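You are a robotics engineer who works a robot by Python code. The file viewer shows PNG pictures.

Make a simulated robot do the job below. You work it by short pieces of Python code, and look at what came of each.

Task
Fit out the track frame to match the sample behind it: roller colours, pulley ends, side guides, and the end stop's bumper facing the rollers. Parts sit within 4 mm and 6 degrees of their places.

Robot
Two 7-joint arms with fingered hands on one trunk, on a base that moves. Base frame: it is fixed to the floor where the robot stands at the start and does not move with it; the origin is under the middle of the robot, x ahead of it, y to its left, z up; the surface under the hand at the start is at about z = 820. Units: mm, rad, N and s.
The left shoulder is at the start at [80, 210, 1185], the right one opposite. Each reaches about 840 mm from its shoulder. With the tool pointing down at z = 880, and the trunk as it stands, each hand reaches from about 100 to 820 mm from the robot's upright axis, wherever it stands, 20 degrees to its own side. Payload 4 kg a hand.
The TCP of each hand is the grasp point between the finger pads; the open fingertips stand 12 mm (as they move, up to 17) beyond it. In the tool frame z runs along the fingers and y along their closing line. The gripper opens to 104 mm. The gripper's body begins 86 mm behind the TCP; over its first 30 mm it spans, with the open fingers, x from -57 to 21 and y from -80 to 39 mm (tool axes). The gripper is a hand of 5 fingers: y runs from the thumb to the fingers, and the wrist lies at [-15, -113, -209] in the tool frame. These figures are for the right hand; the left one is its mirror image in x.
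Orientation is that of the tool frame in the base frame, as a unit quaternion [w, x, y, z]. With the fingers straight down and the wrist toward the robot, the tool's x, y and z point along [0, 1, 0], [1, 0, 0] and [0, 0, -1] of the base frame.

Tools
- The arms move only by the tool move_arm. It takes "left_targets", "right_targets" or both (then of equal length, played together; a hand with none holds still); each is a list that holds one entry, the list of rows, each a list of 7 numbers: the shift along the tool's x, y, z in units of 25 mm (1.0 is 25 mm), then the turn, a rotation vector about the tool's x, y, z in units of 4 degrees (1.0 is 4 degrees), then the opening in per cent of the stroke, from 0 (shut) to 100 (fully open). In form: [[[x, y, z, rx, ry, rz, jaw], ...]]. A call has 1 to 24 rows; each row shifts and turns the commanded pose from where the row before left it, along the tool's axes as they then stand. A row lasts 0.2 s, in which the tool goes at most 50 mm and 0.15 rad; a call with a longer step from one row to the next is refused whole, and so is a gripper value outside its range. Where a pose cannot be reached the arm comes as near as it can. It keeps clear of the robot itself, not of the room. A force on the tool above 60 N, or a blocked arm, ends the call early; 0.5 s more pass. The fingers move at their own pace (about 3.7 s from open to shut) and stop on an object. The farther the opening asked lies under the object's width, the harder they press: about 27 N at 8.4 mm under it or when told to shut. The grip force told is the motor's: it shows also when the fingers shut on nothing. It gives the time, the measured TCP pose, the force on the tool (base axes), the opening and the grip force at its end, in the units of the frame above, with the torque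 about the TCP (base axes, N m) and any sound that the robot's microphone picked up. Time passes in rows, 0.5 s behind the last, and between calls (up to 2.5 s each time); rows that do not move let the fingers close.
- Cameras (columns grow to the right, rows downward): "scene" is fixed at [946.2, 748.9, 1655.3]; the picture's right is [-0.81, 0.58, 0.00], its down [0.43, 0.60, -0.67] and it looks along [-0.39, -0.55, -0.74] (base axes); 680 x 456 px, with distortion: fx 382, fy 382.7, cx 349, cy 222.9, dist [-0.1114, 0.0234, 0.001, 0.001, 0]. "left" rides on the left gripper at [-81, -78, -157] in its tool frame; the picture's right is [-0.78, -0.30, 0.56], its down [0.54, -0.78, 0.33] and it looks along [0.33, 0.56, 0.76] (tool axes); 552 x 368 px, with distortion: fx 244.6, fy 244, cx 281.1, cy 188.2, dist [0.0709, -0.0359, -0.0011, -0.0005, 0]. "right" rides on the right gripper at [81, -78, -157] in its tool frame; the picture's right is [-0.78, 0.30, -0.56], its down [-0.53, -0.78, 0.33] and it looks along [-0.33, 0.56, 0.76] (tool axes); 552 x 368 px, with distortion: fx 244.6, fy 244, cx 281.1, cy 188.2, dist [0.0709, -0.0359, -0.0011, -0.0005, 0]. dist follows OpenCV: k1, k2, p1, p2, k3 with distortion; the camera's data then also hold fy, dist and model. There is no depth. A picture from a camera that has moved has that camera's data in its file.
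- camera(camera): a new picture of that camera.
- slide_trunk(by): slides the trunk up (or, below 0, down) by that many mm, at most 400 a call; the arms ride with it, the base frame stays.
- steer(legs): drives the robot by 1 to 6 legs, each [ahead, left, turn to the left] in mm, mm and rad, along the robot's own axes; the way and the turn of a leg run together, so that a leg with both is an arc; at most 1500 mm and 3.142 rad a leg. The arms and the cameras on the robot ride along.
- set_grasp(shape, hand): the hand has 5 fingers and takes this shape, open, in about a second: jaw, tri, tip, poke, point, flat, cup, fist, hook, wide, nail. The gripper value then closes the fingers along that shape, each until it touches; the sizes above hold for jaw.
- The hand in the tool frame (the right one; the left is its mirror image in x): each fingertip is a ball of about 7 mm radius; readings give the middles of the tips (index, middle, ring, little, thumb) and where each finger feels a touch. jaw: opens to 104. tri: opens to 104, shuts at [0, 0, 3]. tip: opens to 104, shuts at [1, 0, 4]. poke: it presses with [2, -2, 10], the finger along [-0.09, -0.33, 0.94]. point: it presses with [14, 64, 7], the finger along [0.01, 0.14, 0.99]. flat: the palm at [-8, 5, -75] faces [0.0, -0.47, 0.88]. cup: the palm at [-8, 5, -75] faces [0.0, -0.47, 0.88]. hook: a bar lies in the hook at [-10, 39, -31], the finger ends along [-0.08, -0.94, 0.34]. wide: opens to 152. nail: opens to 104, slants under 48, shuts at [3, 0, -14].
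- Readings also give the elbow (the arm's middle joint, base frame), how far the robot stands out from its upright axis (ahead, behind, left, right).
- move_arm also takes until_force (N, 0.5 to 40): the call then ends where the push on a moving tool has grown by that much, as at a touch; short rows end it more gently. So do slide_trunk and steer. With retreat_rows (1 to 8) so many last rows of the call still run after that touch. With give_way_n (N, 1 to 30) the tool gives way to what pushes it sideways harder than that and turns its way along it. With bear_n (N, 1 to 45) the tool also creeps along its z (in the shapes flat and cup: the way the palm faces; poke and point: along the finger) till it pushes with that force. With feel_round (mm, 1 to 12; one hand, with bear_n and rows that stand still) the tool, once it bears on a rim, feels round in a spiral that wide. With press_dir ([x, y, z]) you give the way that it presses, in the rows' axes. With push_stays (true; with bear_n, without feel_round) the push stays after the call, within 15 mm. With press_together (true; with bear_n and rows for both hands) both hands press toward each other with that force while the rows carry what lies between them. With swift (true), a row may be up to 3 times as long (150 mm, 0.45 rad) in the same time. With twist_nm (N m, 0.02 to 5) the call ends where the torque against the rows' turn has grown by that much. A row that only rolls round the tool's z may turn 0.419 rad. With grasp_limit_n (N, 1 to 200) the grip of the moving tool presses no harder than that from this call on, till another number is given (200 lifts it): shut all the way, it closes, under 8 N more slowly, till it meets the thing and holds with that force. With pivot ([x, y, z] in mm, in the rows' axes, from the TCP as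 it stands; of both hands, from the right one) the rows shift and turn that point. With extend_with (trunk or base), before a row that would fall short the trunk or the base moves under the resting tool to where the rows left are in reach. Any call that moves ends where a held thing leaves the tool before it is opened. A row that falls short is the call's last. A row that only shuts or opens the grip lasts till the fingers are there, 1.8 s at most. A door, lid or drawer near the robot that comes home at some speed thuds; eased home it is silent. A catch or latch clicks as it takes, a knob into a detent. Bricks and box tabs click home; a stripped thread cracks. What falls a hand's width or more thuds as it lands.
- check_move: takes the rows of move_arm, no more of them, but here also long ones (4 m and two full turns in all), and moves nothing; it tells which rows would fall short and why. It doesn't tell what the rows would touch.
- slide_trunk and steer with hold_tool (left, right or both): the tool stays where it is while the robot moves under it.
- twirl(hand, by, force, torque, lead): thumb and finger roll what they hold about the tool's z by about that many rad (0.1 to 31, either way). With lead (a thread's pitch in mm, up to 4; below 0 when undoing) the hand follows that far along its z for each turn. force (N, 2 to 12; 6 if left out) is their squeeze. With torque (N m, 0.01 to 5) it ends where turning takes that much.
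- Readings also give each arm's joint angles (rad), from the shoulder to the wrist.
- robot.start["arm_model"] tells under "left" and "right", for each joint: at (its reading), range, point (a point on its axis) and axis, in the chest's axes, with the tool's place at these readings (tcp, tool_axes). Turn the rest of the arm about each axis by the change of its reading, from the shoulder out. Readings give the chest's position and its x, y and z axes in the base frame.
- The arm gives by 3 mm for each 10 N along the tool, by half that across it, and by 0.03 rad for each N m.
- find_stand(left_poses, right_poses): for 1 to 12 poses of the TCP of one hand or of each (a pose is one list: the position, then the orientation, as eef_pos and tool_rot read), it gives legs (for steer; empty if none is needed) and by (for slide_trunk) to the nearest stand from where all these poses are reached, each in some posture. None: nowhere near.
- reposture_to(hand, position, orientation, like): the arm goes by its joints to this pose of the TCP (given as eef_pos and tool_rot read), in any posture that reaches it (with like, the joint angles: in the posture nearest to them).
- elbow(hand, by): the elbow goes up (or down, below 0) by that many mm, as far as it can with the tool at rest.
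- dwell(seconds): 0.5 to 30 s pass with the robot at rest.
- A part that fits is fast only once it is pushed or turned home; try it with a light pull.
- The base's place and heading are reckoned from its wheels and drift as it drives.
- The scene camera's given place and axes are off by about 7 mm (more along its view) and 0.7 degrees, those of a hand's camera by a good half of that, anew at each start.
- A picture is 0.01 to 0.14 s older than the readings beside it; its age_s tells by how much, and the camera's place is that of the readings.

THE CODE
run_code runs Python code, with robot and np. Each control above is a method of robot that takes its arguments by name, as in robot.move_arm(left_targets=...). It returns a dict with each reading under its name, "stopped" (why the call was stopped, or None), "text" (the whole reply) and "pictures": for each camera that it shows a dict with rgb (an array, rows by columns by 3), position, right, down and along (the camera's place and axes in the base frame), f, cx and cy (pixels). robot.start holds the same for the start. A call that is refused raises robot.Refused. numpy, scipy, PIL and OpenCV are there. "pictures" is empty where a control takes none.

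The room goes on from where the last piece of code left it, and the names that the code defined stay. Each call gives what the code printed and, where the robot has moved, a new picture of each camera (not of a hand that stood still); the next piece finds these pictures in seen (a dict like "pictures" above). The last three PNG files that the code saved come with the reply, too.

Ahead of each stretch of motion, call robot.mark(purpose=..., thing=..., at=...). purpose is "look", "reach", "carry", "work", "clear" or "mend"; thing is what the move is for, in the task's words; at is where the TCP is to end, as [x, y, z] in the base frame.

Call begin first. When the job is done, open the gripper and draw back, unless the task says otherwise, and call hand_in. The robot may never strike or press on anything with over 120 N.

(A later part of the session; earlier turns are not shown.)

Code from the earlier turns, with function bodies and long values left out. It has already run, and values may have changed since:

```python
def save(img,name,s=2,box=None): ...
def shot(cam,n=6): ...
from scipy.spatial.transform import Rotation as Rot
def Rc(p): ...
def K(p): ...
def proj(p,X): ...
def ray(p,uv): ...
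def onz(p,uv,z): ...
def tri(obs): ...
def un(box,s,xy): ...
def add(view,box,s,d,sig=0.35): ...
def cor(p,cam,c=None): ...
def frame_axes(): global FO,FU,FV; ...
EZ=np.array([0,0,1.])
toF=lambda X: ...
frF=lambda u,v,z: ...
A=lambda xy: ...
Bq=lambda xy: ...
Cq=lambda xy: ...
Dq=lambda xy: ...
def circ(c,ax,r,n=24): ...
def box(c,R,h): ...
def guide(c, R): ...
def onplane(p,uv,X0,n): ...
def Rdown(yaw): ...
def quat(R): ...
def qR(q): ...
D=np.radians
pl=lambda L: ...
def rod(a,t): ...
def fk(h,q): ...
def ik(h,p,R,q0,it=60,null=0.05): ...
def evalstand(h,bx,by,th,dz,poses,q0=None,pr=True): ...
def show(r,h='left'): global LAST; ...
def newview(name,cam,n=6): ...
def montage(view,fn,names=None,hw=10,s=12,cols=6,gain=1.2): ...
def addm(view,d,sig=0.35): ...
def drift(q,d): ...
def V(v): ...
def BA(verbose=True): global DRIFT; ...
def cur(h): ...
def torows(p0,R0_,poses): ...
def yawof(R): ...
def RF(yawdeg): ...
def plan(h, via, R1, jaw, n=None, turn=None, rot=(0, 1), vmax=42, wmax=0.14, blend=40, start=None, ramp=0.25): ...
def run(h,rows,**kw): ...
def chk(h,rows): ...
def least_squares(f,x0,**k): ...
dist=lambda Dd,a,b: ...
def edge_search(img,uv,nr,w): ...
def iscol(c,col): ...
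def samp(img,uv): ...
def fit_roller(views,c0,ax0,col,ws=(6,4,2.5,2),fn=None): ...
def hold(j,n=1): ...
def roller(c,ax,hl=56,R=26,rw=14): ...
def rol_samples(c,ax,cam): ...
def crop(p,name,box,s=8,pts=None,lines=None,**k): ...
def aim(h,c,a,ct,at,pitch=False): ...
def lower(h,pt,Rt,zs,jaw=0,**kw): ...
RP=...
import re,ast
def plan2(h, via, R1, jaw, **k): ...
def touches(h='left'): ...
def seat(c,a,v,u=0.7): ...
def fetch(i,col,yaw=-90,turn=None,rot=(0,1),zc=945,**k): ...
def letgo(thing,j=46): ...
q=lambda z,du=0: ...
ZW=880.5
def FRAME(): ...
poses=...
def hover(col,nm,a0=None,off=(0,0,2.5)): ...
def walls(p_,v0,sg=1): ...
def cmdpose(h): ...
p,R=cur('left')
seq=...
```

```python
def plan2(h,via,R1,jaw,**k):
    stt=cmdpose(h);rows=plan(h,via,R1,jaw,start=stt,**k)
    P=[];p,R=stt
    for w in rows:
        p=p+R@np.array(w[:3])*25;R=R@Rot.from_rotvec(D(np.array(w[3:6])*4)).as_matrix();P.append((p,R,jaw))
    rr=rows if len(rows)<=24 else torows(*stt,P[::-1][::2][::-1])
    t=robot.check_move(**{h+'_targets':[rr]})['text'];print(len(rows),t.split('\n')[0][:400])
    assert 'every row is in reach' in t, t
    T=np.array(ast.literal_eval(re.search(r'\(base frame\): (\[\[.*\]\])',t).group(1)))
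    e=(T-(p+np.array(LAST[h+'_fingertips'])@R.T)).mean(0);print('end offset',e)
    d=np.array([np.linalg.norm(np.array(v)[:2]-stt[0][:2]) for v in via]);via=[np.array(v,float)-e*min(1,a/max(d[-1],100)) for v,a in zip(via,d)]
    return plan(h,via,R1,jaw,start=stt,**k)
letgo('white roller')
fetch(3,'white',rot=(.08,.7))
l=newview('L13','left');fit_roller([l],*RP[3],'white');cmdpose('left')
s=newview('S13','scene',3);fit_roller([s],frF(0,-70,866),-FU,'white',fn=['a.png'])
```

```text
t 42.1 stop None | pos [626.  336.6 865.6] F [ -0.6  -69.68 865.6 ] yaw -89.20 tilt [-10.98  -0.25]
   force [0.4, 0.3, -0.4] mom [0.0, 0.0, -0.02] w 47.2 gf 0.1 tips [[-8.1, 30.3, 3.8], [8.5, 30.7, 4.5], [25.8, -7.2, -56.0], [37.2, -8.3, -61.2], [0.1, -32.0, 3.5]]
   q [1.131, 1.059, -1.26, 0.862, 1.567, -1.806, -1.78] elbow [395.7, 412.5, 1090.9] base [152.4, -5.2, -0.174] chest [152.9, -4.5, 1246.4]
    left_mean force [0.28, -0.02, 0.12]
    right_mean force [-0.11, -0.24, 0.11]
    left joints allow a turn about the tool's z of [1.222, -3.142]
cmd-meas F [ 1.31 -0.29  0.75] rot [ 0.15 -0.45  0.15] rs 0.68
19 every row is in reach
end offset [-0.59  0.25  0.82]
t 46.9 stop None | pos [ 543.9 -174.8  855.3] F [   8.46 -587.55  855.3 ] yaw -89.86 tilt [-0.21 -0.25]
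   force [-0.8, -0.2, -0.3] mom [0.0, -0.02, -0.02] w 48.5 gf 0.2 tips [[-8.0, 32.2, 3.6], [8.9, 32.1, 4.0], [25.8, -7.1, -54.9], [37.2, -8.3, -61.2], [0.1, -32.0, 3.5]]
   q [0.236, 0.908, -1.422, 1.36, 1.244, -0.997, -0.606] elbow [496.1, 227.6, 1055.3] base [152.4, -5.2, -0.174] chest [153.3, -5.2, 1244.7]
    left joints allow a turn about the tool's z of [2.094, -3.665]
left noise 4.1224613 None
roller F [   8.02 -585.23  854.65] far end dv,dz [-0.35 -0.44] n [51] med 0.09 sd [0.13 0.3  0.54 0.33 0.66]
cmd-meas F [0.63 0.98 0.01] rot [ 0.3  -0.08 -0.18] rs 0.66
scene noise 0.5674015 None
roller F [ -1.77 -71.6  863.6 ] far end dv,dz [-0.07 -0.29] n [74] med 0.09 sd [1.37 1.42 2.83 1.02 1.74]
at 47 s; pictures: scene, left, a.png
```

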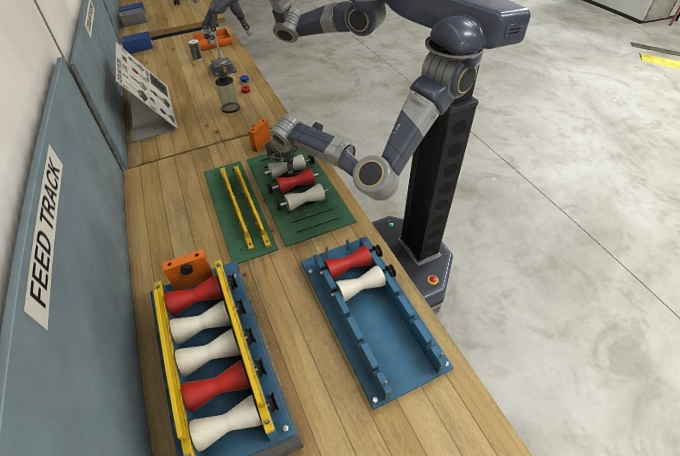

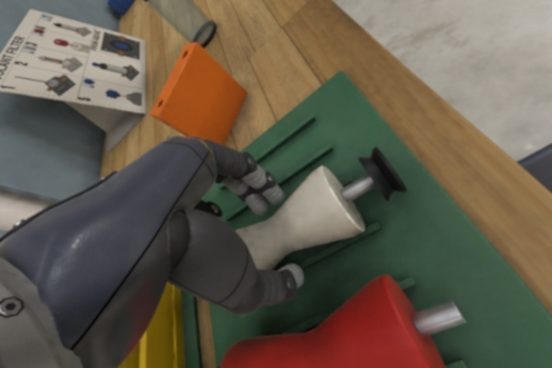

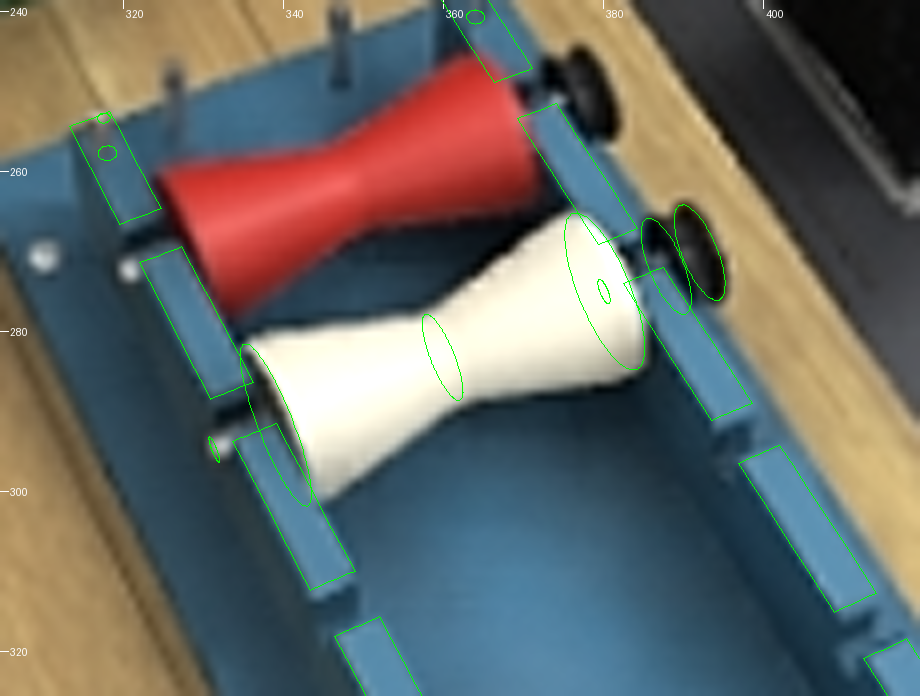

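```python
r=run('left',hold(0))
assert touches()>=3
robot.mark(purpose='carry',thing='white roller',at=frF(0,-1.5,868).tolist())
rows=plan2('left',[cur('left')[0]+EZ*100,frF(0,-1.3,955),frF(0,-1.3,912)],RF(-90),0,vmax=38,blend=28)
r=run('left',rows)
c,a=hover('white','14');pc,Q=cmdpose('left')
```

```text
t 48.6 stop None | pos [ 543.5 -174.6  855.3] F [   8.03 -587.42  855.3 ] yaw -89.86 tilt [-0.21 -0.25]
   force [0.6, 0.3, 0.5] mom [0.01, 0.05, -0.01] w 26.2 gf 17.7 tips [[-8.2, 18.9, 4.5], [8.6, 20.4, 3.2], [24.1, -5.9, -61.5], [36.2, -7.9, -65.9], [-0.3, -21.9, 2.5]]
   q [0.239, 0.906, -1.424, 1.363, 1.244, -0.997, -0.606] elbow [496.1, 227.6, 1055.3] base [152.4, -5.2, -0.174] chest [153.4, -5.3, 1244.7]
    left_mean force [0.12, -0.09, 0.22]
    left_touch [[-8.7, 14.9, 2.5], [9.8, 16.1, 2.9], None, None, [0.2, -16.5, 3.2]]
    right_mean force [0.1, -0.01, 0.04]
    left joints allow a turn about the tool's z of [2.094, -3.665]
cmd-meas F [ 1.39  0.99 -0.23] rot [ 0.02 -0.05 -0.21] rs 0.70
21 every row is in reach
end offset [-0.17 -0.18  1.76]
t 54.0 stop None | pos [638.6 404.7 910.3] F [ -0.16  -0.43 910.3 ] yaw -90.09 tilt [-0.1  -0.12]
   force [0.1, 0.0, -2.0] mom [0.0, 0.03, 0.01] w 25.8 gf 17.7 tips [[-8.2, 18.9, 4.5], [8.6, 20.4, 3.2], [25.2, -5.1, -65.0], [36.7, -5.7, -70.0], [-0.3, -21.9, 2.5]]
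   q [1.244, 1.185, -1.267, 0.824, 1.672, -1.805, -1.991] elbow [378.2, 444.1, 1128.6] base [152.4, -5.2, -0.174] chest [154.2, -2.5, 1245.7]
    left_touch [[-9.5, 15.1, 3.8], [9.6, 14.5, 2.8], None, None, [0.8, -16.7, 2.4]]
    left joints allow a turn about the tool's z of [1.222, -3.316]
left noise 2.6508296 None
scene noise 0.5676606 None
roller F [ -0.11   0.99 905.73] far end dv,dz [-1.16  1.55] n [52, 40] med 0.25 sd [0.12 0.23 0.52 0.28 0.6 ]
roller F [ -0.52   1.91 907.67] far end dv,dz [-0.45  1.63] n [46] med 0.09 sd [0.17 0.31 0.56 0.33 0.69]
roller F [ -0.22   0.5  903.92] far end dv,dz [0.34 8.77] n [35] med 0.17 sd [1.16 1.59 3.57 1.37 2.49]
in hand [ 0.06 -1.43  4.57]
wall -72 [-74.32 -74.27 -74.23 -74.16] [ 0. 31.  0.  0.]
wall -58 [-58.06 -58.08 -58.04 -58.1 ] [68. 73. 69. 62.]
wall 58 [58.02 57.92 58.03 57.99] [18. 25. 29. 32.]
wall 72 [72.09 72.23 72.32 72.14] [44. 46. 45. 49.]
cmd-meas F [ 0.45 -1.39  1.41] rot [ 0.36 -0.16  0.01] rs 0.71
at 54 s; pictures: scene, left, a.png, b.png
```

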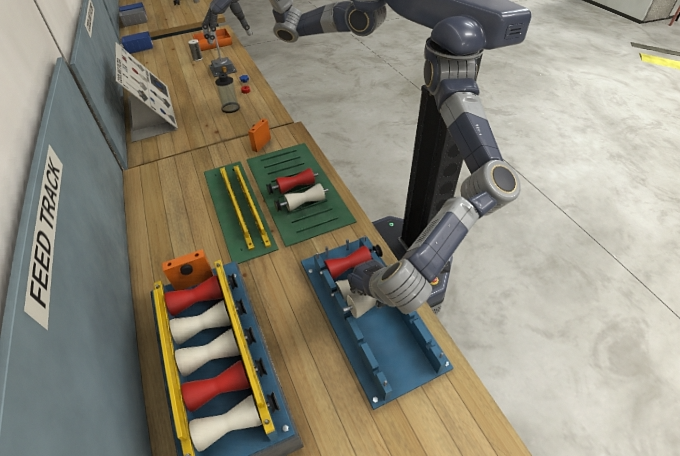

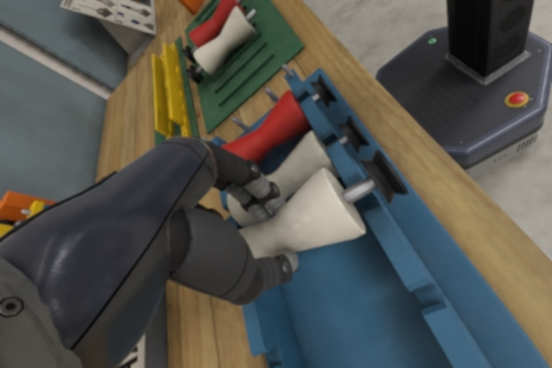

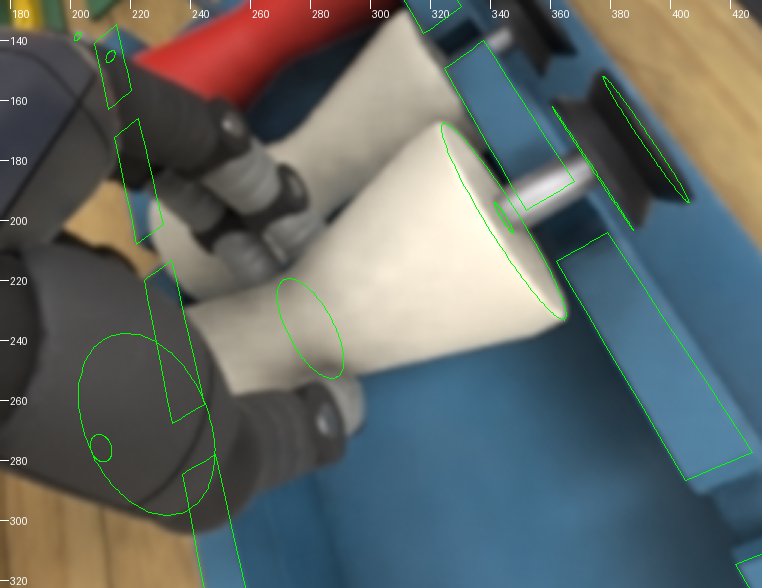

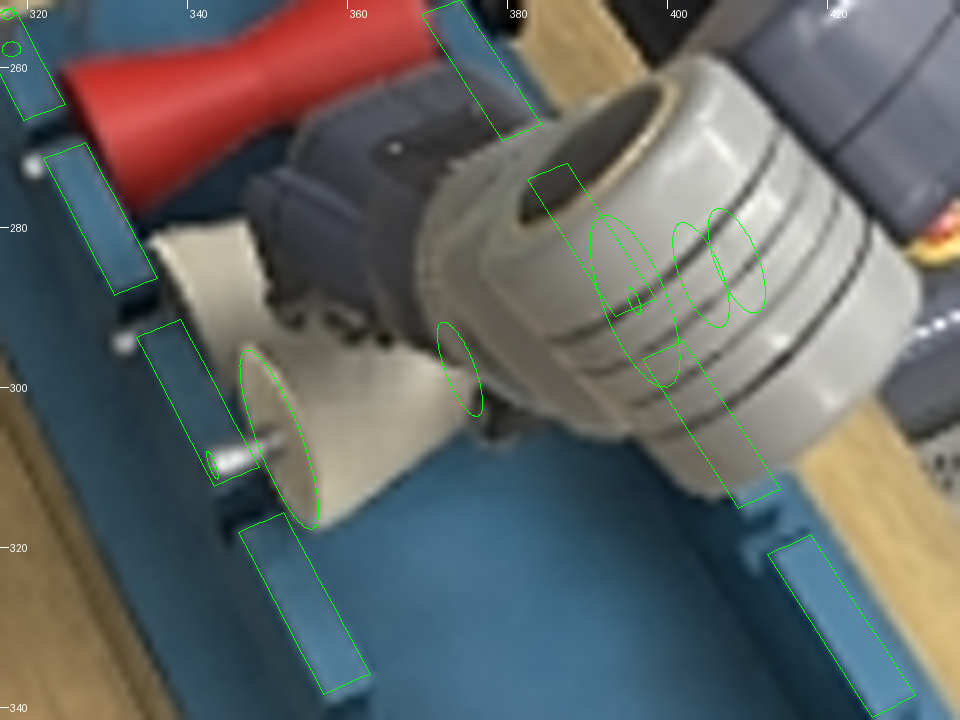

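```python
def seat2(du,dv,dyaw,zseat=868.5):
    p,R=cur('left');z0=p[2];pt=p+FU*du+FV*dv
    zs=[z0-1.5,z0-4.5,z0-8]+list(np.arange(z0-13,zseat+6,-5))+[zseat+3,zseat,zseat-2.5,zseat-5]
    r=lower('left',pt,rod(EZ,D(dyaw))@R,zs,until_force=4);dz=cur('left')[0][2]-zseat;print('above seat',dz);return dz<3
assert seat2(-0.4,-0.6,0.5)
letgo('white roller')
fetch(2,'red')
l=newview('L15','left');fit_roller([l],*RP[2],'red');cmdpose('left')
```

```text
t 57.2 stop stopped in row 12 (left hand): the force on the tool changed by as much as was asked; the commanded pose now lies on the row's line, as far along as the tool got | pos [638.3 402.2 869.3] F [ -0.02  -2.94 869.3 ] yaw -89.75 tilt [-0.21 -0.25]
   force [-0.6, -1.2, -1.2] mom [-0.01, 0.03, -0.03] w 25.9 gf 18.0 tips [[-8.2, 18.9, 4.5], [8.6, 20.4, 3.2], [25.2, -5.1, -65.0], [36.7, -5.7, -70.0], [-0.3, -21.9, 2.5]]
   q [1.215, 1.122, -1.272, 0.745, 1.625, -1.747, -2.059] elbow [382.0, 432.1, 1108.3] base [152.4, -5.2, -0.174] chest [153.9, -2.7, 1245.6]
    left_touch [[-8.9, 16.0, 3.1], [10.1, 15.4, 2.9], None, None, [-0.4, -16.8, 4.0]]
    left joints allow a turn about the tool's z of [1.047, -3.665]
    stopped in row 12 (left hand) the force on the tool changed by as much as was asked; the commanded pose now lies on the row's line, as far along as the tool got
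above seat 0.7999999999999545
t 58.7 stop None | pos [638.  402.3 869.5] F [ -0.33  -2.89 869.5 ] yaw -89.75 tilt [-0.1  -0.12]
   force [-0.2, 0.4, 0.0] mom [0.0, 0.01, -0.03] w 48.0 gf 0.1 tips [[-8.3, 30.5, 3.6], [8.3, 31.1, 4.2], [25.3, -7.2, -55.6], [36.7, -7.1, -62.8], [-0.5, -31.5, 3.3]]
   q [1.216, 1.122, -1.272, 0.749, 1.623, -1.747, -2.058] elbow [381.9, 430.9, 1109.5] base [152.4, -5.2, -0.174] chest [153.9, -2.8, 1245.7]
    left_mean force [-0.21, -0.27, -0.28]
    right_mean force [-0.05, -0.07, 0.15]
    left joints allow a turn about the tool's z of [1.047, -3.665]
cmd-meas F [ 0.42  0.57 -1.71] rot [ 0.41 -0.29  0.24] rs 0.65
19 every row is in reach
end offset [-0.47 -0.47  1.84]
t 63.0 stop None | pos [558.4 -95.9 859.3] F [   8.87 -507.33  859.3 ] yaw -90.09 tilt [-0.31 -0.37]
   force [0.4, 0.6, -0.3] mom [-0.01, 0.01, -0.03] w 49.8 gf 0.1 tips [[-8.1, 32.0, 4.0], [8.7, 31.5, 4.1], [25.8, -7.0, -55.2], [35.9, -7.8, -61.8], [0.5, -33.5, 3.2]]
   q [0.527, 0.827, -1.445, 1.497, 1.257, -1.117, -0.766] elbow [462.7, 285.9, 1042.8] base [152.4, -5.2, -0.174] chest [152.6, -4.7, 1245.9]
    left joints allow a turn about the tool's z of [2.443, -2.443]
left noise 5.4607835 None
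roller F [   9.43 -506.13  853.05] far end dv,dz [-0.15 -0.17] n [61] med 0.11 sd [0.14 0.3  0.55 0.33 0.63]
cmd-meas F [-0.15  0.58 -3.92] rot [ 0.02 -0.2   0.3 ] rs 0.68
at 63 s; pictures: scene, left
```

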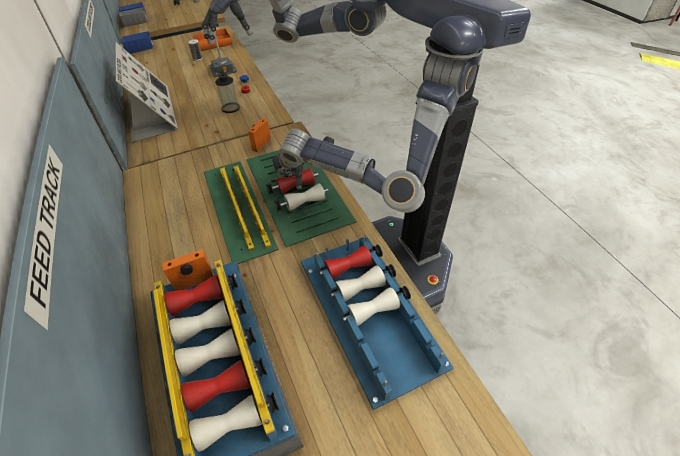

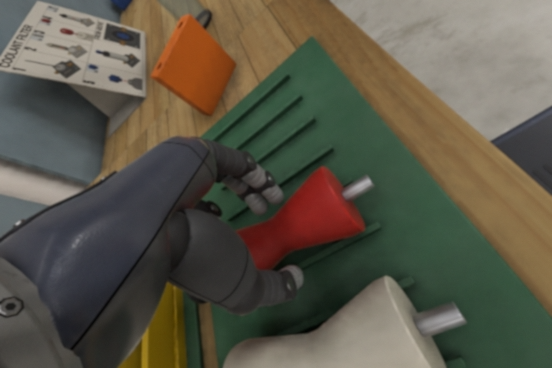

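```python
r=run('left',[[0.0,0,0.11,0,0,0,30]]+hold(0))
assert touches()>=3
robot.mark(purpose='carry',thing='red roller',at=frF(0,70,868).tolist())
pc,Q=cmdpose('left')
rows=plan2('left',[cur('left')[0]+EZ*110,frF(0,70.5,965),frF(0,70.5,914)],RF(90),0,vmax=42,wmax=0.185,blend=30,turn=180,rot=(.07,.95))
print(np.array(rows)[:,3:6].sum(0))
for w in rows: w[3]=w[4]=0.
chk('left',rows)
```

```text
t 65.3 stop None | pos [559.2 -97.1 854.6] F [   9.87 -508.37  854.6 ] yaw -90.09 tilt [-0.2  -0.36]
   force [-0.1, -0.7, -0.6] mom [0.01, -0.04, 0.01] w 26.9 gf 17.8 tips [[-8.4, 19.4, 4.3], [8.9, 20.4, 4.1], [24.7, -6.6, -64.2], [35.6, -7.2, -70.3], [-0.3, -22.4, 3.4]]
   q [0.527, 0.822, -1.447, 1.492, 1.253, -1.112, -0.773] elbow [462.5, 285.2, 1042.7] base [152.4, -5.2, -0.174] chest [152.6, -5.0, 1246.0]
    left_touch [[-9.6, 14.8, 2.6], [9.5, 15.1, 3.6], None, None, [-0.7, -17.1, 3.1]]
    left joints allow a turn about the tool's z of [2.443, -2.443]
cmd-meas F [-1.29  1.96 -1.76] rot [0.19 0.13 0.1 ] rs 0.79
cmd-meas F [-1.29  1.96 -1.76] rot [0.19 0.13 0.1 ] rs 0.79
22 every row is in reach
end offset [-0.24  0.27 -0.94]
[ -0.09   0.15 -45.  ]
22 every row is in reach
left fingertips at the last pose, as now bent (base frame): [[664.0, 491.0, 910.0], [647.0, 495.0, 910.0], [627.0, 473.0, 978.0], [616.0, 474.0, 984.0], [648.0, 453.0, 911.0]]
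at 65 s; pictures: scene, left
```

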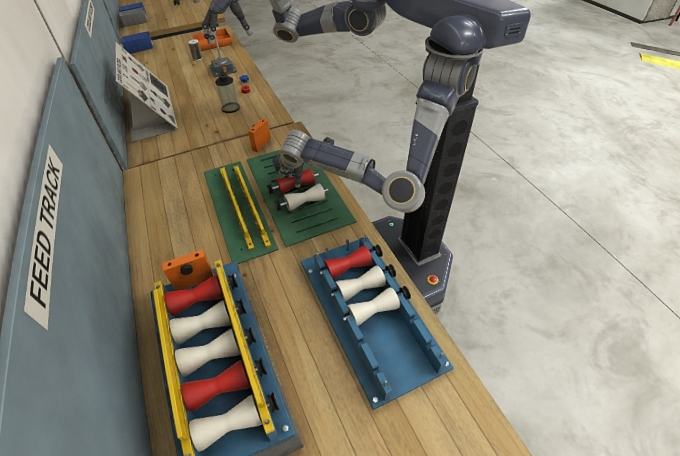

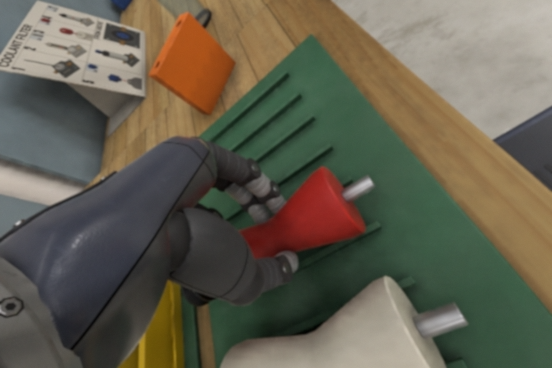

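```python
try:
    r=run('left',rows)
    c,a=hover('red','16');pc,Q=cmdpose('left')
    montage('L16','c.png',names=['gp_nl_top','gp_fl_top','f_nl','f_fl','bolt_fl'],hw=14,s=10)
except robot.Refused as e: print('refused',e)
```

```text
refused row 4 steps farther than a row can; nothing moved
at 65 s; pictures: scene
```

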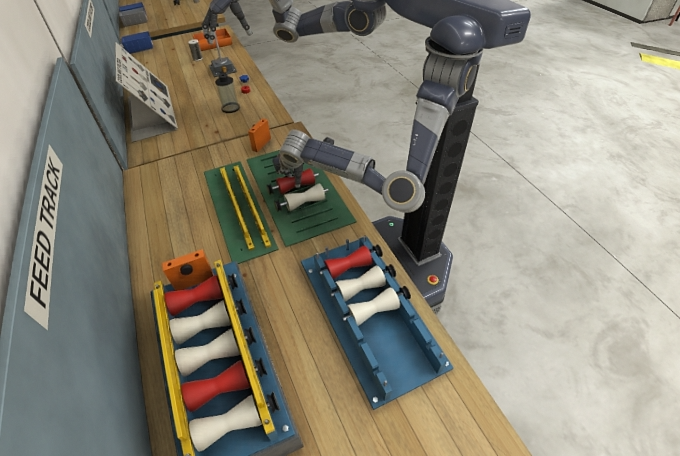

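```python
def poses_of(stt,rows):
    p,R=stt;P=[(p,R)]
    for w in rows:
        p=p+R@np.array(w[:3])*25;R=R@Rot.from_rotvec(D(np.array(w[3:6])*4)).as_matrix();P.append((p,R))
    return P
def halfturn(h,via,R1,jaw,turn,first=(0,.04),last=(.03,),blend=30):
    stt=cmdpose(h);p0,Ra=stt
    pts=np.array([q[0] for q in poses_of(stt,plan(h,via,Ra,jaw,n=24,start=stt,blend=blend))])[1:]
    dy=(yawof(R1)-yawof(Ra)+np.pi)%(2*np.pi)-np.pi;dy+=2*np.pi*np.round((D(turn)-dy)/(2*np.pi))
    rest=Rot.from_matrix((rod(EZ,dy)@Ra).T@R1).as_rotvec();m=24-len(first)-len(last)
    f=np.cumsum(list(first)+[(abs(dy)-sum(first)-sum(last))/m]*m+list(last))/abs(dy)
    rows=torows(p0,Ra,[(q,rod(EZ,dy*ff)@Ra@Rot.from_rotvec(rest*ff).as_matrix(),jaw) for q,ff in zip(pts,f)])
    t=robot.check_move(**{h+'_targets':[rows]})['text'];assert 'every row is in reach' in t,t
    print('z',pts[[0,1,2,3,-4,-3,-2,-1],2],'max',np.linalg.norm(np.array(rows)[:,:3],axis=1).max()*25,D(4*np.linalg.norm(np.array(rows)[:,3:6],axis=1).max()))
    return rows
rows=halfturn('left',[cur('left')[0]+EZ*110,frF(0,71.5,965),frF(0,71.5,915)],RF(90),0,180)
r=run('left',rows)
c,a=hover('red','16');pc,Q=cmdpose('left')
montage('L16','c.png',names=['gp_nl_top','gp_fl_top','f_nl','f_fl','bolt_fl'],hw=14,s=10)
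```

```text
cmd-meas F [-1.29  1.96 -1.76] rot [0.19 0.13 0.1 ] rs 0.79
z [863.71 885.45 918.05 949.95 964.81 947.55 925.87 915.  ] max 32.61005341956677 0.14625690272983966
t 70.6 stop None | pos [653.3 478.5 915.1] F [  1.34  74.81 915.1 ] yaw 89.80 tilt [0.22 0.13]
   force [0.7, -0.6, -2.8] mom [0.0, -0.05, 0.03] w 25.6 gf 18.3 tips [[-7.7, 19.6, 4.1], [7.5, 19.4, 4.4], [25.3, -5.3, -65.0], [37.5, -4.5, -70.2], [-0.3, -22.4, 3.4]]
   q [1.33, 0.789, -1.098, 1.504, 0.075, -1.695, 1.278] elbow [328.8, 387.0, 1029.1] base [152.4, -5.2, -0.174] chest [153.1, -3.6, 1246.2]
    left_touch [[-9.3, 15.6, 3.1], [8.3, 14.2, 3.0], None, None, [0.3, -17.0, 4.1]]
    left joints allow a turn about the tool's z of [3.316, -0.698]
left noise 3.0043342 None
scene noise 0.56804264 None
roller F [  1.17  72.34 912.58] far end dv,dz [0.22 0.49] n [56, 52] med 0.25 sd [0.1  0.13 0.25 0.2  0.43]
roller F [  0.66  73.2  910.73] far end dv,dz [-0.09  1.23] n [56] med 0.13 sd [0.15 0.32 0.63 0.35 0.72]
roller F [  1.17  72.41 912.58] far end dv,dz [0.67 4.34] n [50] med 0.11 sd [0.74 0.66 1.93 0.62 1.64]
in hand [ 0.17 -2.47  2.51]
wall -72 [-72.62 -72.69 -72.68 -72.67] [59. 53. 55. 60.]
wall -58 [-58.6  -58.62 -58.55 -58.94] [95. 91. 92. 58.]
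wall 58 [57.39 57.26 57.33 55.9 ] [23. 26. 36. 82.]
wall 72 [73.65 73.63 73.66 73.66] [38. 33. 35. 35.]
cmd-meas F [-1.12 -3.31 -0.85] rot [-0.06  0.07  0.13] rs 0.78
at 71 s; pictures: scene, left, a.png, b.png, c.png
```

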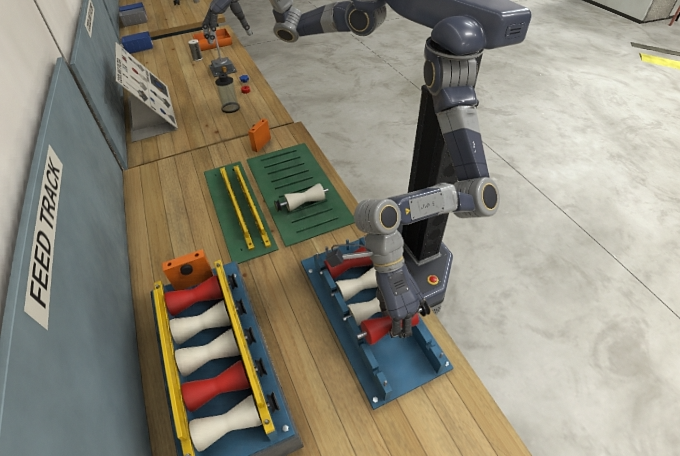

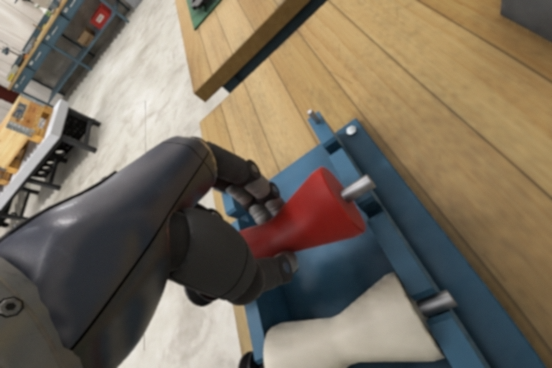

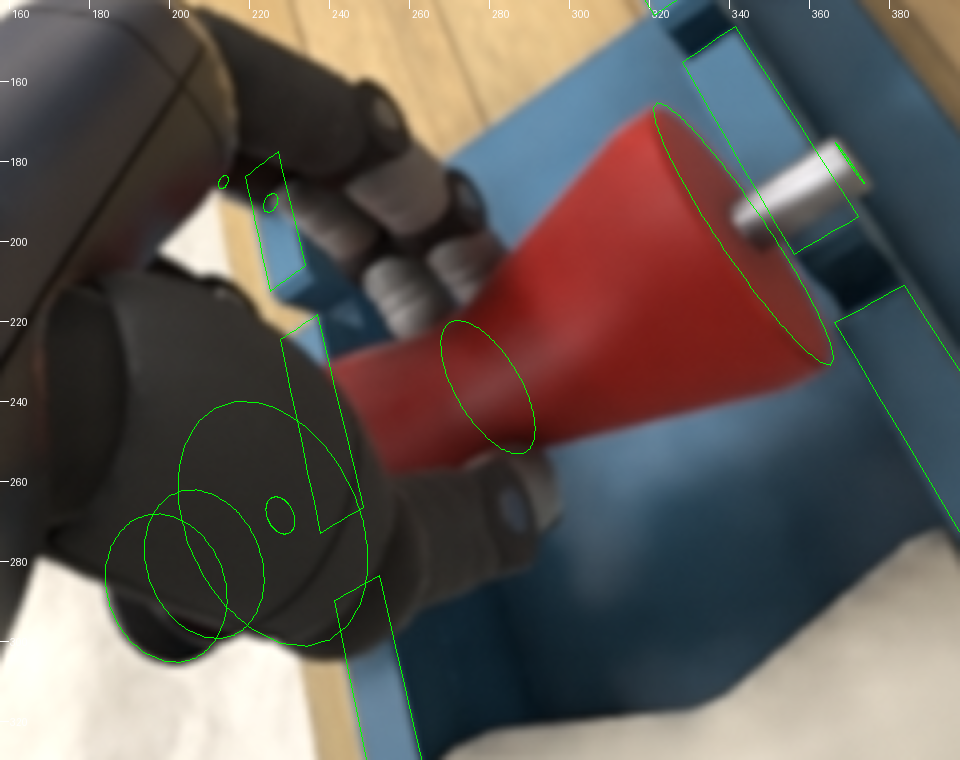

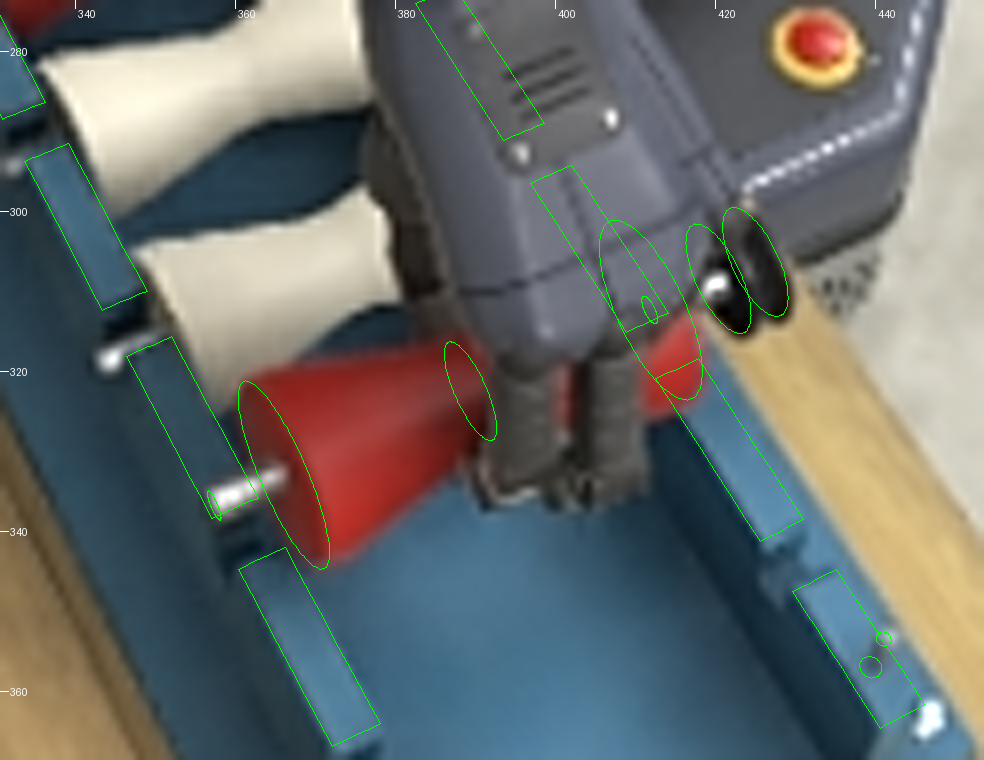

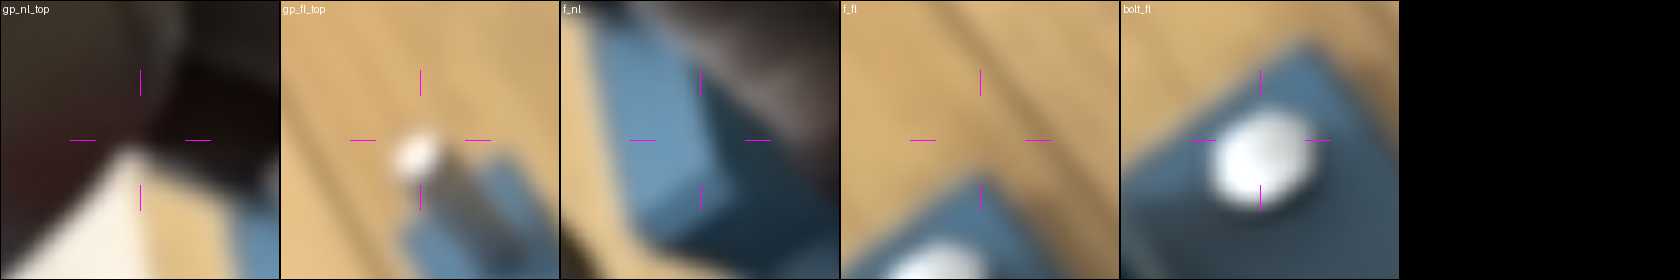

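```python
addm('L16',dict(gp_fl_top=(418,156),f_fl=(982,167),bolt_fl=(1260,157)),0.45)
ok=seat2(-0.7,-0.9,0)
c,a=hover('red','17');pc,Q=cmdpose('left')
montage('L17','c.png',names=['gp_nl_top','gp_fl_top','f_nl','f_fl','bolt_fl'],hw=14,s=10)
```

```text
t 73.6 stop stopped in row 13 (left hand): the force on the tool changed by as much as was asked; the commanded pose now lies on the row's line, as far along as the tool got | pos [650.2 474.1 867.9] F [ -0.94  69.93 867.9 ] yaw 89.91 tilt [0.11 0.01]
   force [0.6, -0.8, -1.2] mom [0.01, 0.02, 0.03] w 25.6 gf 18.3 tips [[-9.2, 19.7, 4.1], [8.5, 19.5, 2.5], [25.3, -5.3, -65.0], [37.5, -4.5, -70.2], [-0.3, -22.4, 3.4]]
   q [1.354, 0.714, -1.154, 1.44, 0.021, -1.583, 1.318] elbow [318.4, 374.4, 1011.9] base [152.4, -5.2, -0.174] chest [153.2, -3.6, 1245.6]
    left_touch [[-9.7, 14.3, 3.2], [9.0, 14.9, 3.4], None, None, [0.3, -18.2, 3.1]]
    left joints allow a turn about the tool's z of [3.142, -1.92]
    stopped in row 13 (left hand) the force on the tool changed by as much as was asked; the commanded pose now lies on the row's line, as far along as the tool got
above seat -0.6000000000000227
left noise 4.785281 None
scene noise 0.5676003 None
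roller F [ -0.4   69.76 864.64] far end dv,dz [-0.5  -0.03] n [36, 41] med 0.17 sd [0.2  0.14 0.27 0.23 0.53]
roller F [ -0.15  70.11 863.81] far end dv,dz [-1.22  1.67] n [38] med 0.17 sd [0.28 0.47 0.88 0.61 1.28]
roller F [ -2.98  69.34 864.18] far end dv,dz [-2.7  -6.55] n [45] med 0.17 sd [1.39 1.16 3.55 1.01 2.69]
in hand [-0.53 -0.17  3.26]
wall -72 [-72.17 -72.05 -71.98 -75.38] [ 91. 107. 109.   0.]
wall -58 [-57.77 -57.74 -56.35 -61.41] [121. 106. 102.   0.]
wall 58 [58.43 58.48 56.93 56.68] [ 75.  56.  58. 106.]
wall 72 [72.58 72.45 72.48 72.34] [24. 27. 24. 22.]
cmd-meas F [0.36 0.15 0.73] rot [-0.22  0.18 -0.  ] rs 0.77
at 74 s; pictures: scene, left, a.png, b.png, c.png
```

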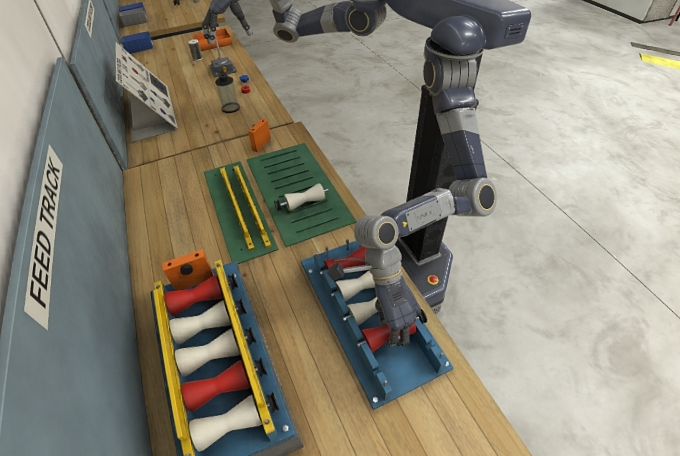

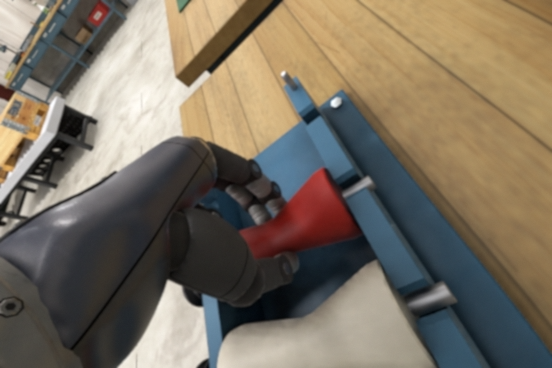

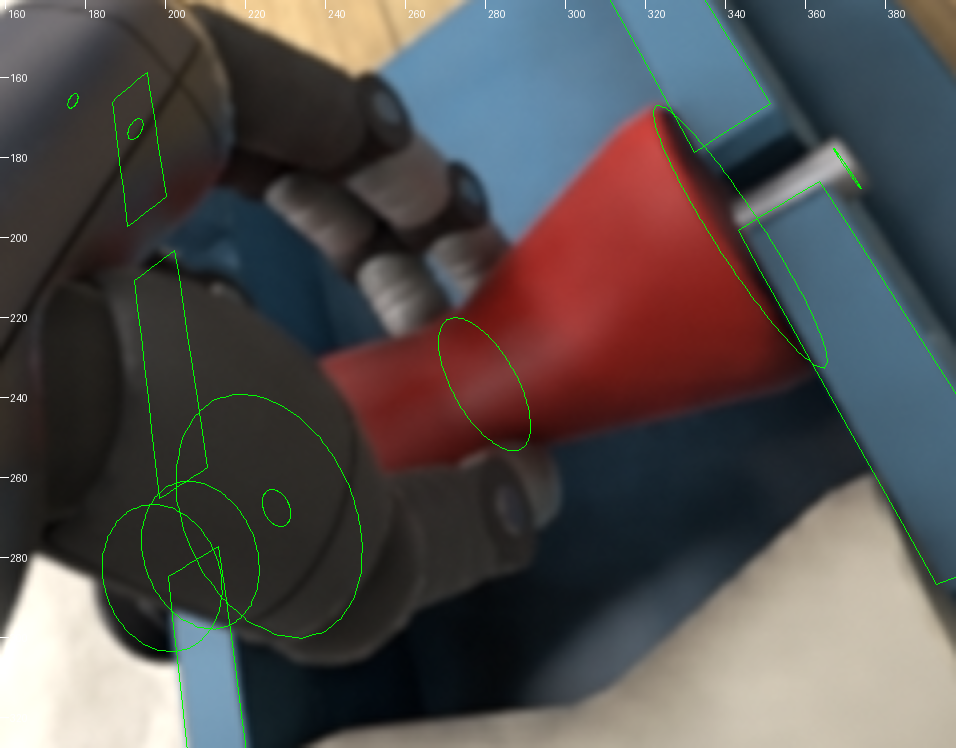

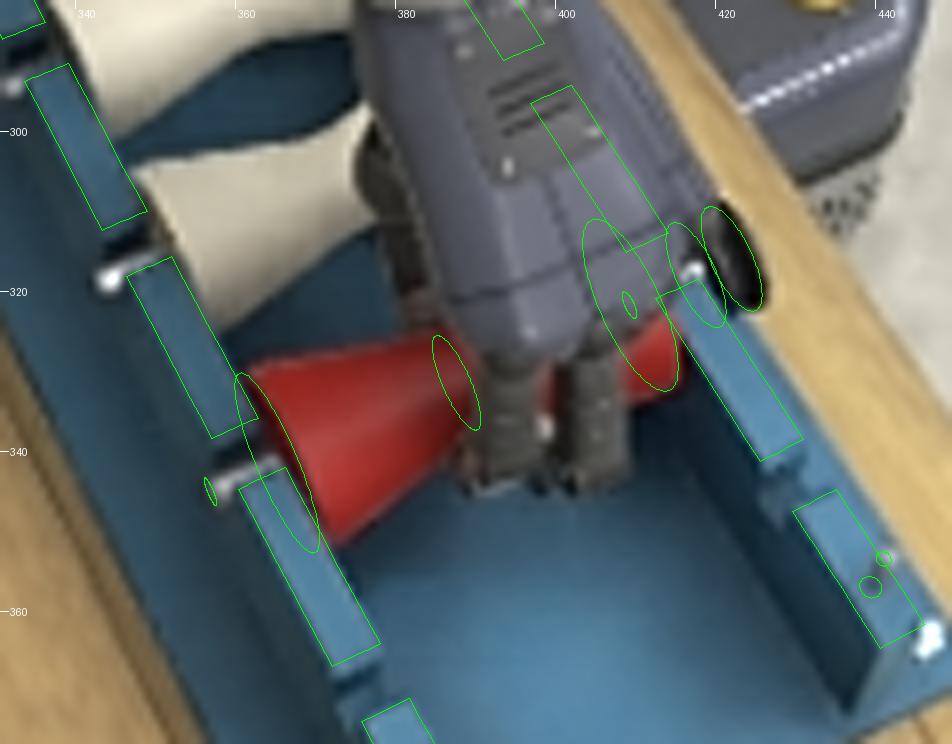

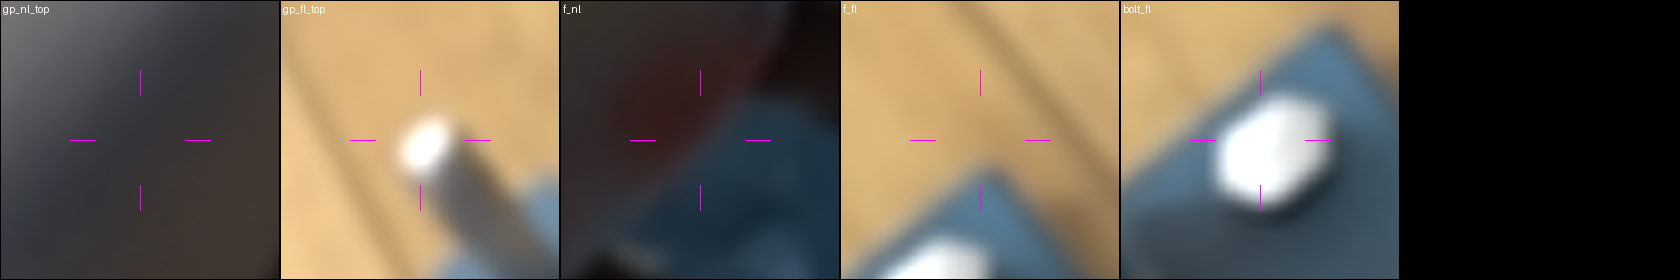

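```python
addm('L17',dict(gp_fl_top=(427,147),f_fl=(991,161),bolt_fl=(1274,151)),0.45)
letgo('red roller')
g=RP[1][0].copy();g[2]=855;g-=FV*0.3;p,R=cur('left')
robot.mark(purpose='reach',thing='white roller',at=g.tolist())
rows=halfturn('left',[[p[0],p[1],950],[g[0],g[1],950],g],RF(-90),49,-180)
r=run('left',rows)
l=newview('L18','left');fit_roller([l],*RP[1],'white');cmdpose('left')
```

```text
t 75.8 stop None | pos [651.4 474.7 867.5] F [  0.14  70.73 867.5 ] yaw 89.80 tilt [0.1  0.12]
   force [-0.7, -0.4, 0.9] mom [0.0, 0.0, 0.01] w 48.3 gf 0.0 tips [[-9.5, 30.8, 3.6], [9.0, 30.6, 3.3], [25.1, -7.0, -55.5], [35.5, -8.2, -62.1], [0.3, -32.3, 3.1]]
   q [1.344, 0.696, -1.133, 1.44, 0.0, -1.58, 1.306] elbow [320.0, 367.2, 1011.5] base [152.4, -5.2, -0.174] chest [153.0, -3.3, 1247.8]
    left_mean force [0.02, -0.02, 0.05]
    right_mean force [0.21, -0.06, -0.08]
    left joints allow a turn about the tool's z of [3.142, -1.92]
cmd-meas F [-0.64 -0.33  1.27] rot [-0.32  0.08  0.13] rs 0.83
z [878.53 898.06 927.3  946.84 913.58 884.3  864.77 855.  ] max 29.295494291829648 0.14620307292691273
t 81.0 stop None | pos [574.  -15.7 854.8] F [  10.13 -425.63  854.8 ] yaw -90.20 tilt [0.09 0.24]
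   force [0.4, -0.2, -0.2] mom [-0.01, 0.02, -0.01] w 50.5 gf 0.0 tips [[-9.0, 32.1, 4.5], [7.3, 32.5, 2.7], [25.1, -7.0, -55.5], [35.5, -8.2, -62.1], [-0.3, -32.4, 3.1]]
   q [0.798, 0.819, -1.508, 1.557, 1.321, -1.199, -0.949] elbow [427.7, 333.9, 1039.6] base [152.4, -5.2, -0.174] chest [152.9, -4.7, 1245.9]
    left joints allow a turn about the tool's z of [2.443, -2.443]
left noise 4.56698 None
roller F [   9.36 -425.35  854.12] far end dv,dz [-0.5  -0.33] n [58] med 0.08 sd [0.13 0.28 0.5  0.31 0.58]
cmd-meas F [-0.83  1.44 -0.99] rot [0.04 0.   0.24] rs 0.64
at 81 s; pictures: scene, left
```

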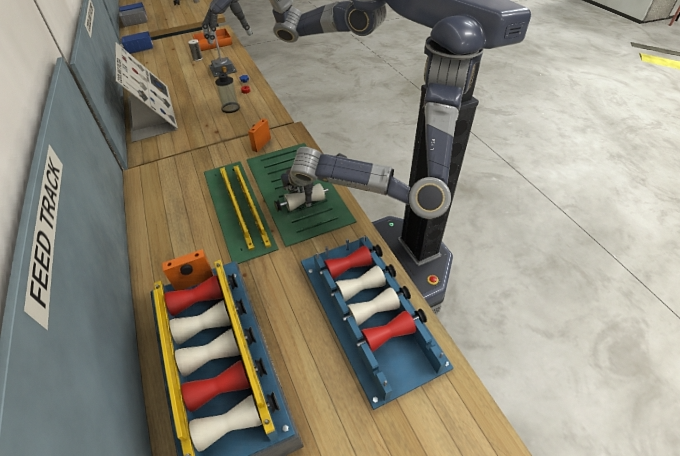

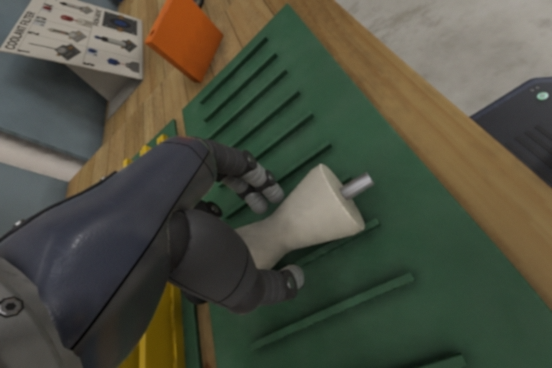

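```python
r=run('left',hold(0))
assert touches()>=3
robot.mark(purpose='carry',thing='white roller',at=frF(0,140,868).tolist())
rows=halfturn('left',[cur('left')[0]+EZ*110,frF(-0.3,140,965),frF(-0.3,140,915)],RF(90),0,180)
r=run('left',rows)
c,a=hover('white','19');pc,Q=cmdpose('left')
montage('L19','c.png',names=['gp_nl_top','gp_fl_top','f_nl','f_fl','bolt_fl'],hw=14,s=10)
```

```text
t 83.4 stop None | pos [574.4 -14.8 853.3] F [  10.37 -424.68  853.3 ] yaw -90.09 tilt [0.08 0.35]
   force [-0.6, -0.7, -0.8] mom [-0.04, 0.02, 0.0] w 28.1 gf 16.8 tips [[-8.7, 21.4, 3.8], [8.6, 21.9, 4.2], [25.0, -6.1, -65.1], [37.2, -6.4, -69.4], [-0.4, -20.0, 2.9]]
   q [0.799, 0.817, -1.506, 1.559, 1.321, -1.201, -0.948] elbow [427.7, 333.9, 1039.6] base [152.4, -5.2, -0.174] chest [153.3, -4.7, 1245.8]
    left_mean force [-0.28, -0.3, 0.1]
    left_touch [[-10.1, 17.1, 3.0], [9.9, 17.1, 3.0], None, None, [-0.5, -15.0, 2.3]]
    right_mean force [0.14, 0.19, 0.04]
    left joints allow a turn about the tool's z of [2.443, -2.443]
cmd-meas F [-1.08  0.18  0.41] rot [-0.13 -0.19  0.01] rs 0.64
z [864.32 885.54 917.37 948.47 964.62 946.79 925.61 915.  ] max 31.832875630103498 0.14633597270104695
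t 89.4 stop None | pos [662.3 543.5 915.1] F [ -1.23 140.38 915.1 ] yaw 89.68 tilt [ 0.02 -0.23]
   force [-0.1, 0.2, -1.7] mom [0.02, -0.02, 0.0] w 26.8 gf 18.4 tips [[-7.9, 20.9, 4.0], [9.0, 21.1, 4.3], [24.8, -3.9, -66.0], [37.1, -5.5, -71.0], [-0.4, -20.0, 2.9]]
   q [1.356, 0.897, -1.073, 1.314, 0.171, -1.548, 1.199] elbow [333.2, 408.2, 1051.5] base [152.4, -5.2, -0.174] chest [152.0, -2.9, 1245.3]
    left_touch [[-8.3, 16.3, 2.8], [11.2, 16.5, 2.9], None, None, [1.0, -15.3, 2.3]]
    left joints allow a turn about the tool's z of [2.443, -1.396]
left noise 4.0739794 None
scene noise 0.56835103 None
roller F [ -1.37 140.54 914.36] far end dv,dz [-0.93  1.93] n [47, 52] med 0.12 sd [0.07 0.1  0.2  0.16 0.3 ]
roller F [ -1.3  140.31 914.92] far end dv,dz [-0.98  1.92] n [47] med 0.09 sd [0.12 0.3  0.55 0.35 0.67]
roller F [ -0.41 141.42 916.97] far end dv,dz [-0.67  1.95] n [52] med 0.07 sd [0.65 0.47 1.84 0.44 1.31]
in hand [0.14 0.16 0.74]
wall -72 [-73.03 -72.94 -73.06 -73.2 ] [58. 56. 63. 33.]
wall -58 [-58.88 -58.93 -59.2  -61.46] [106. 108.  90.   0.]
wall 58 [57.59 57.57 57.41 57.58] [36. 35. 67. 47.]
wall 72 [73.45 73.61 73.54 73.57] [38. 46. 42. 46.]
cmd-meas F [ 0.89 -0.38 -0.56] rot [0.06 0.11 0.17] rs 0.52
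at 89 s; pictures: scene, left, a.png, b.png, c.png
```

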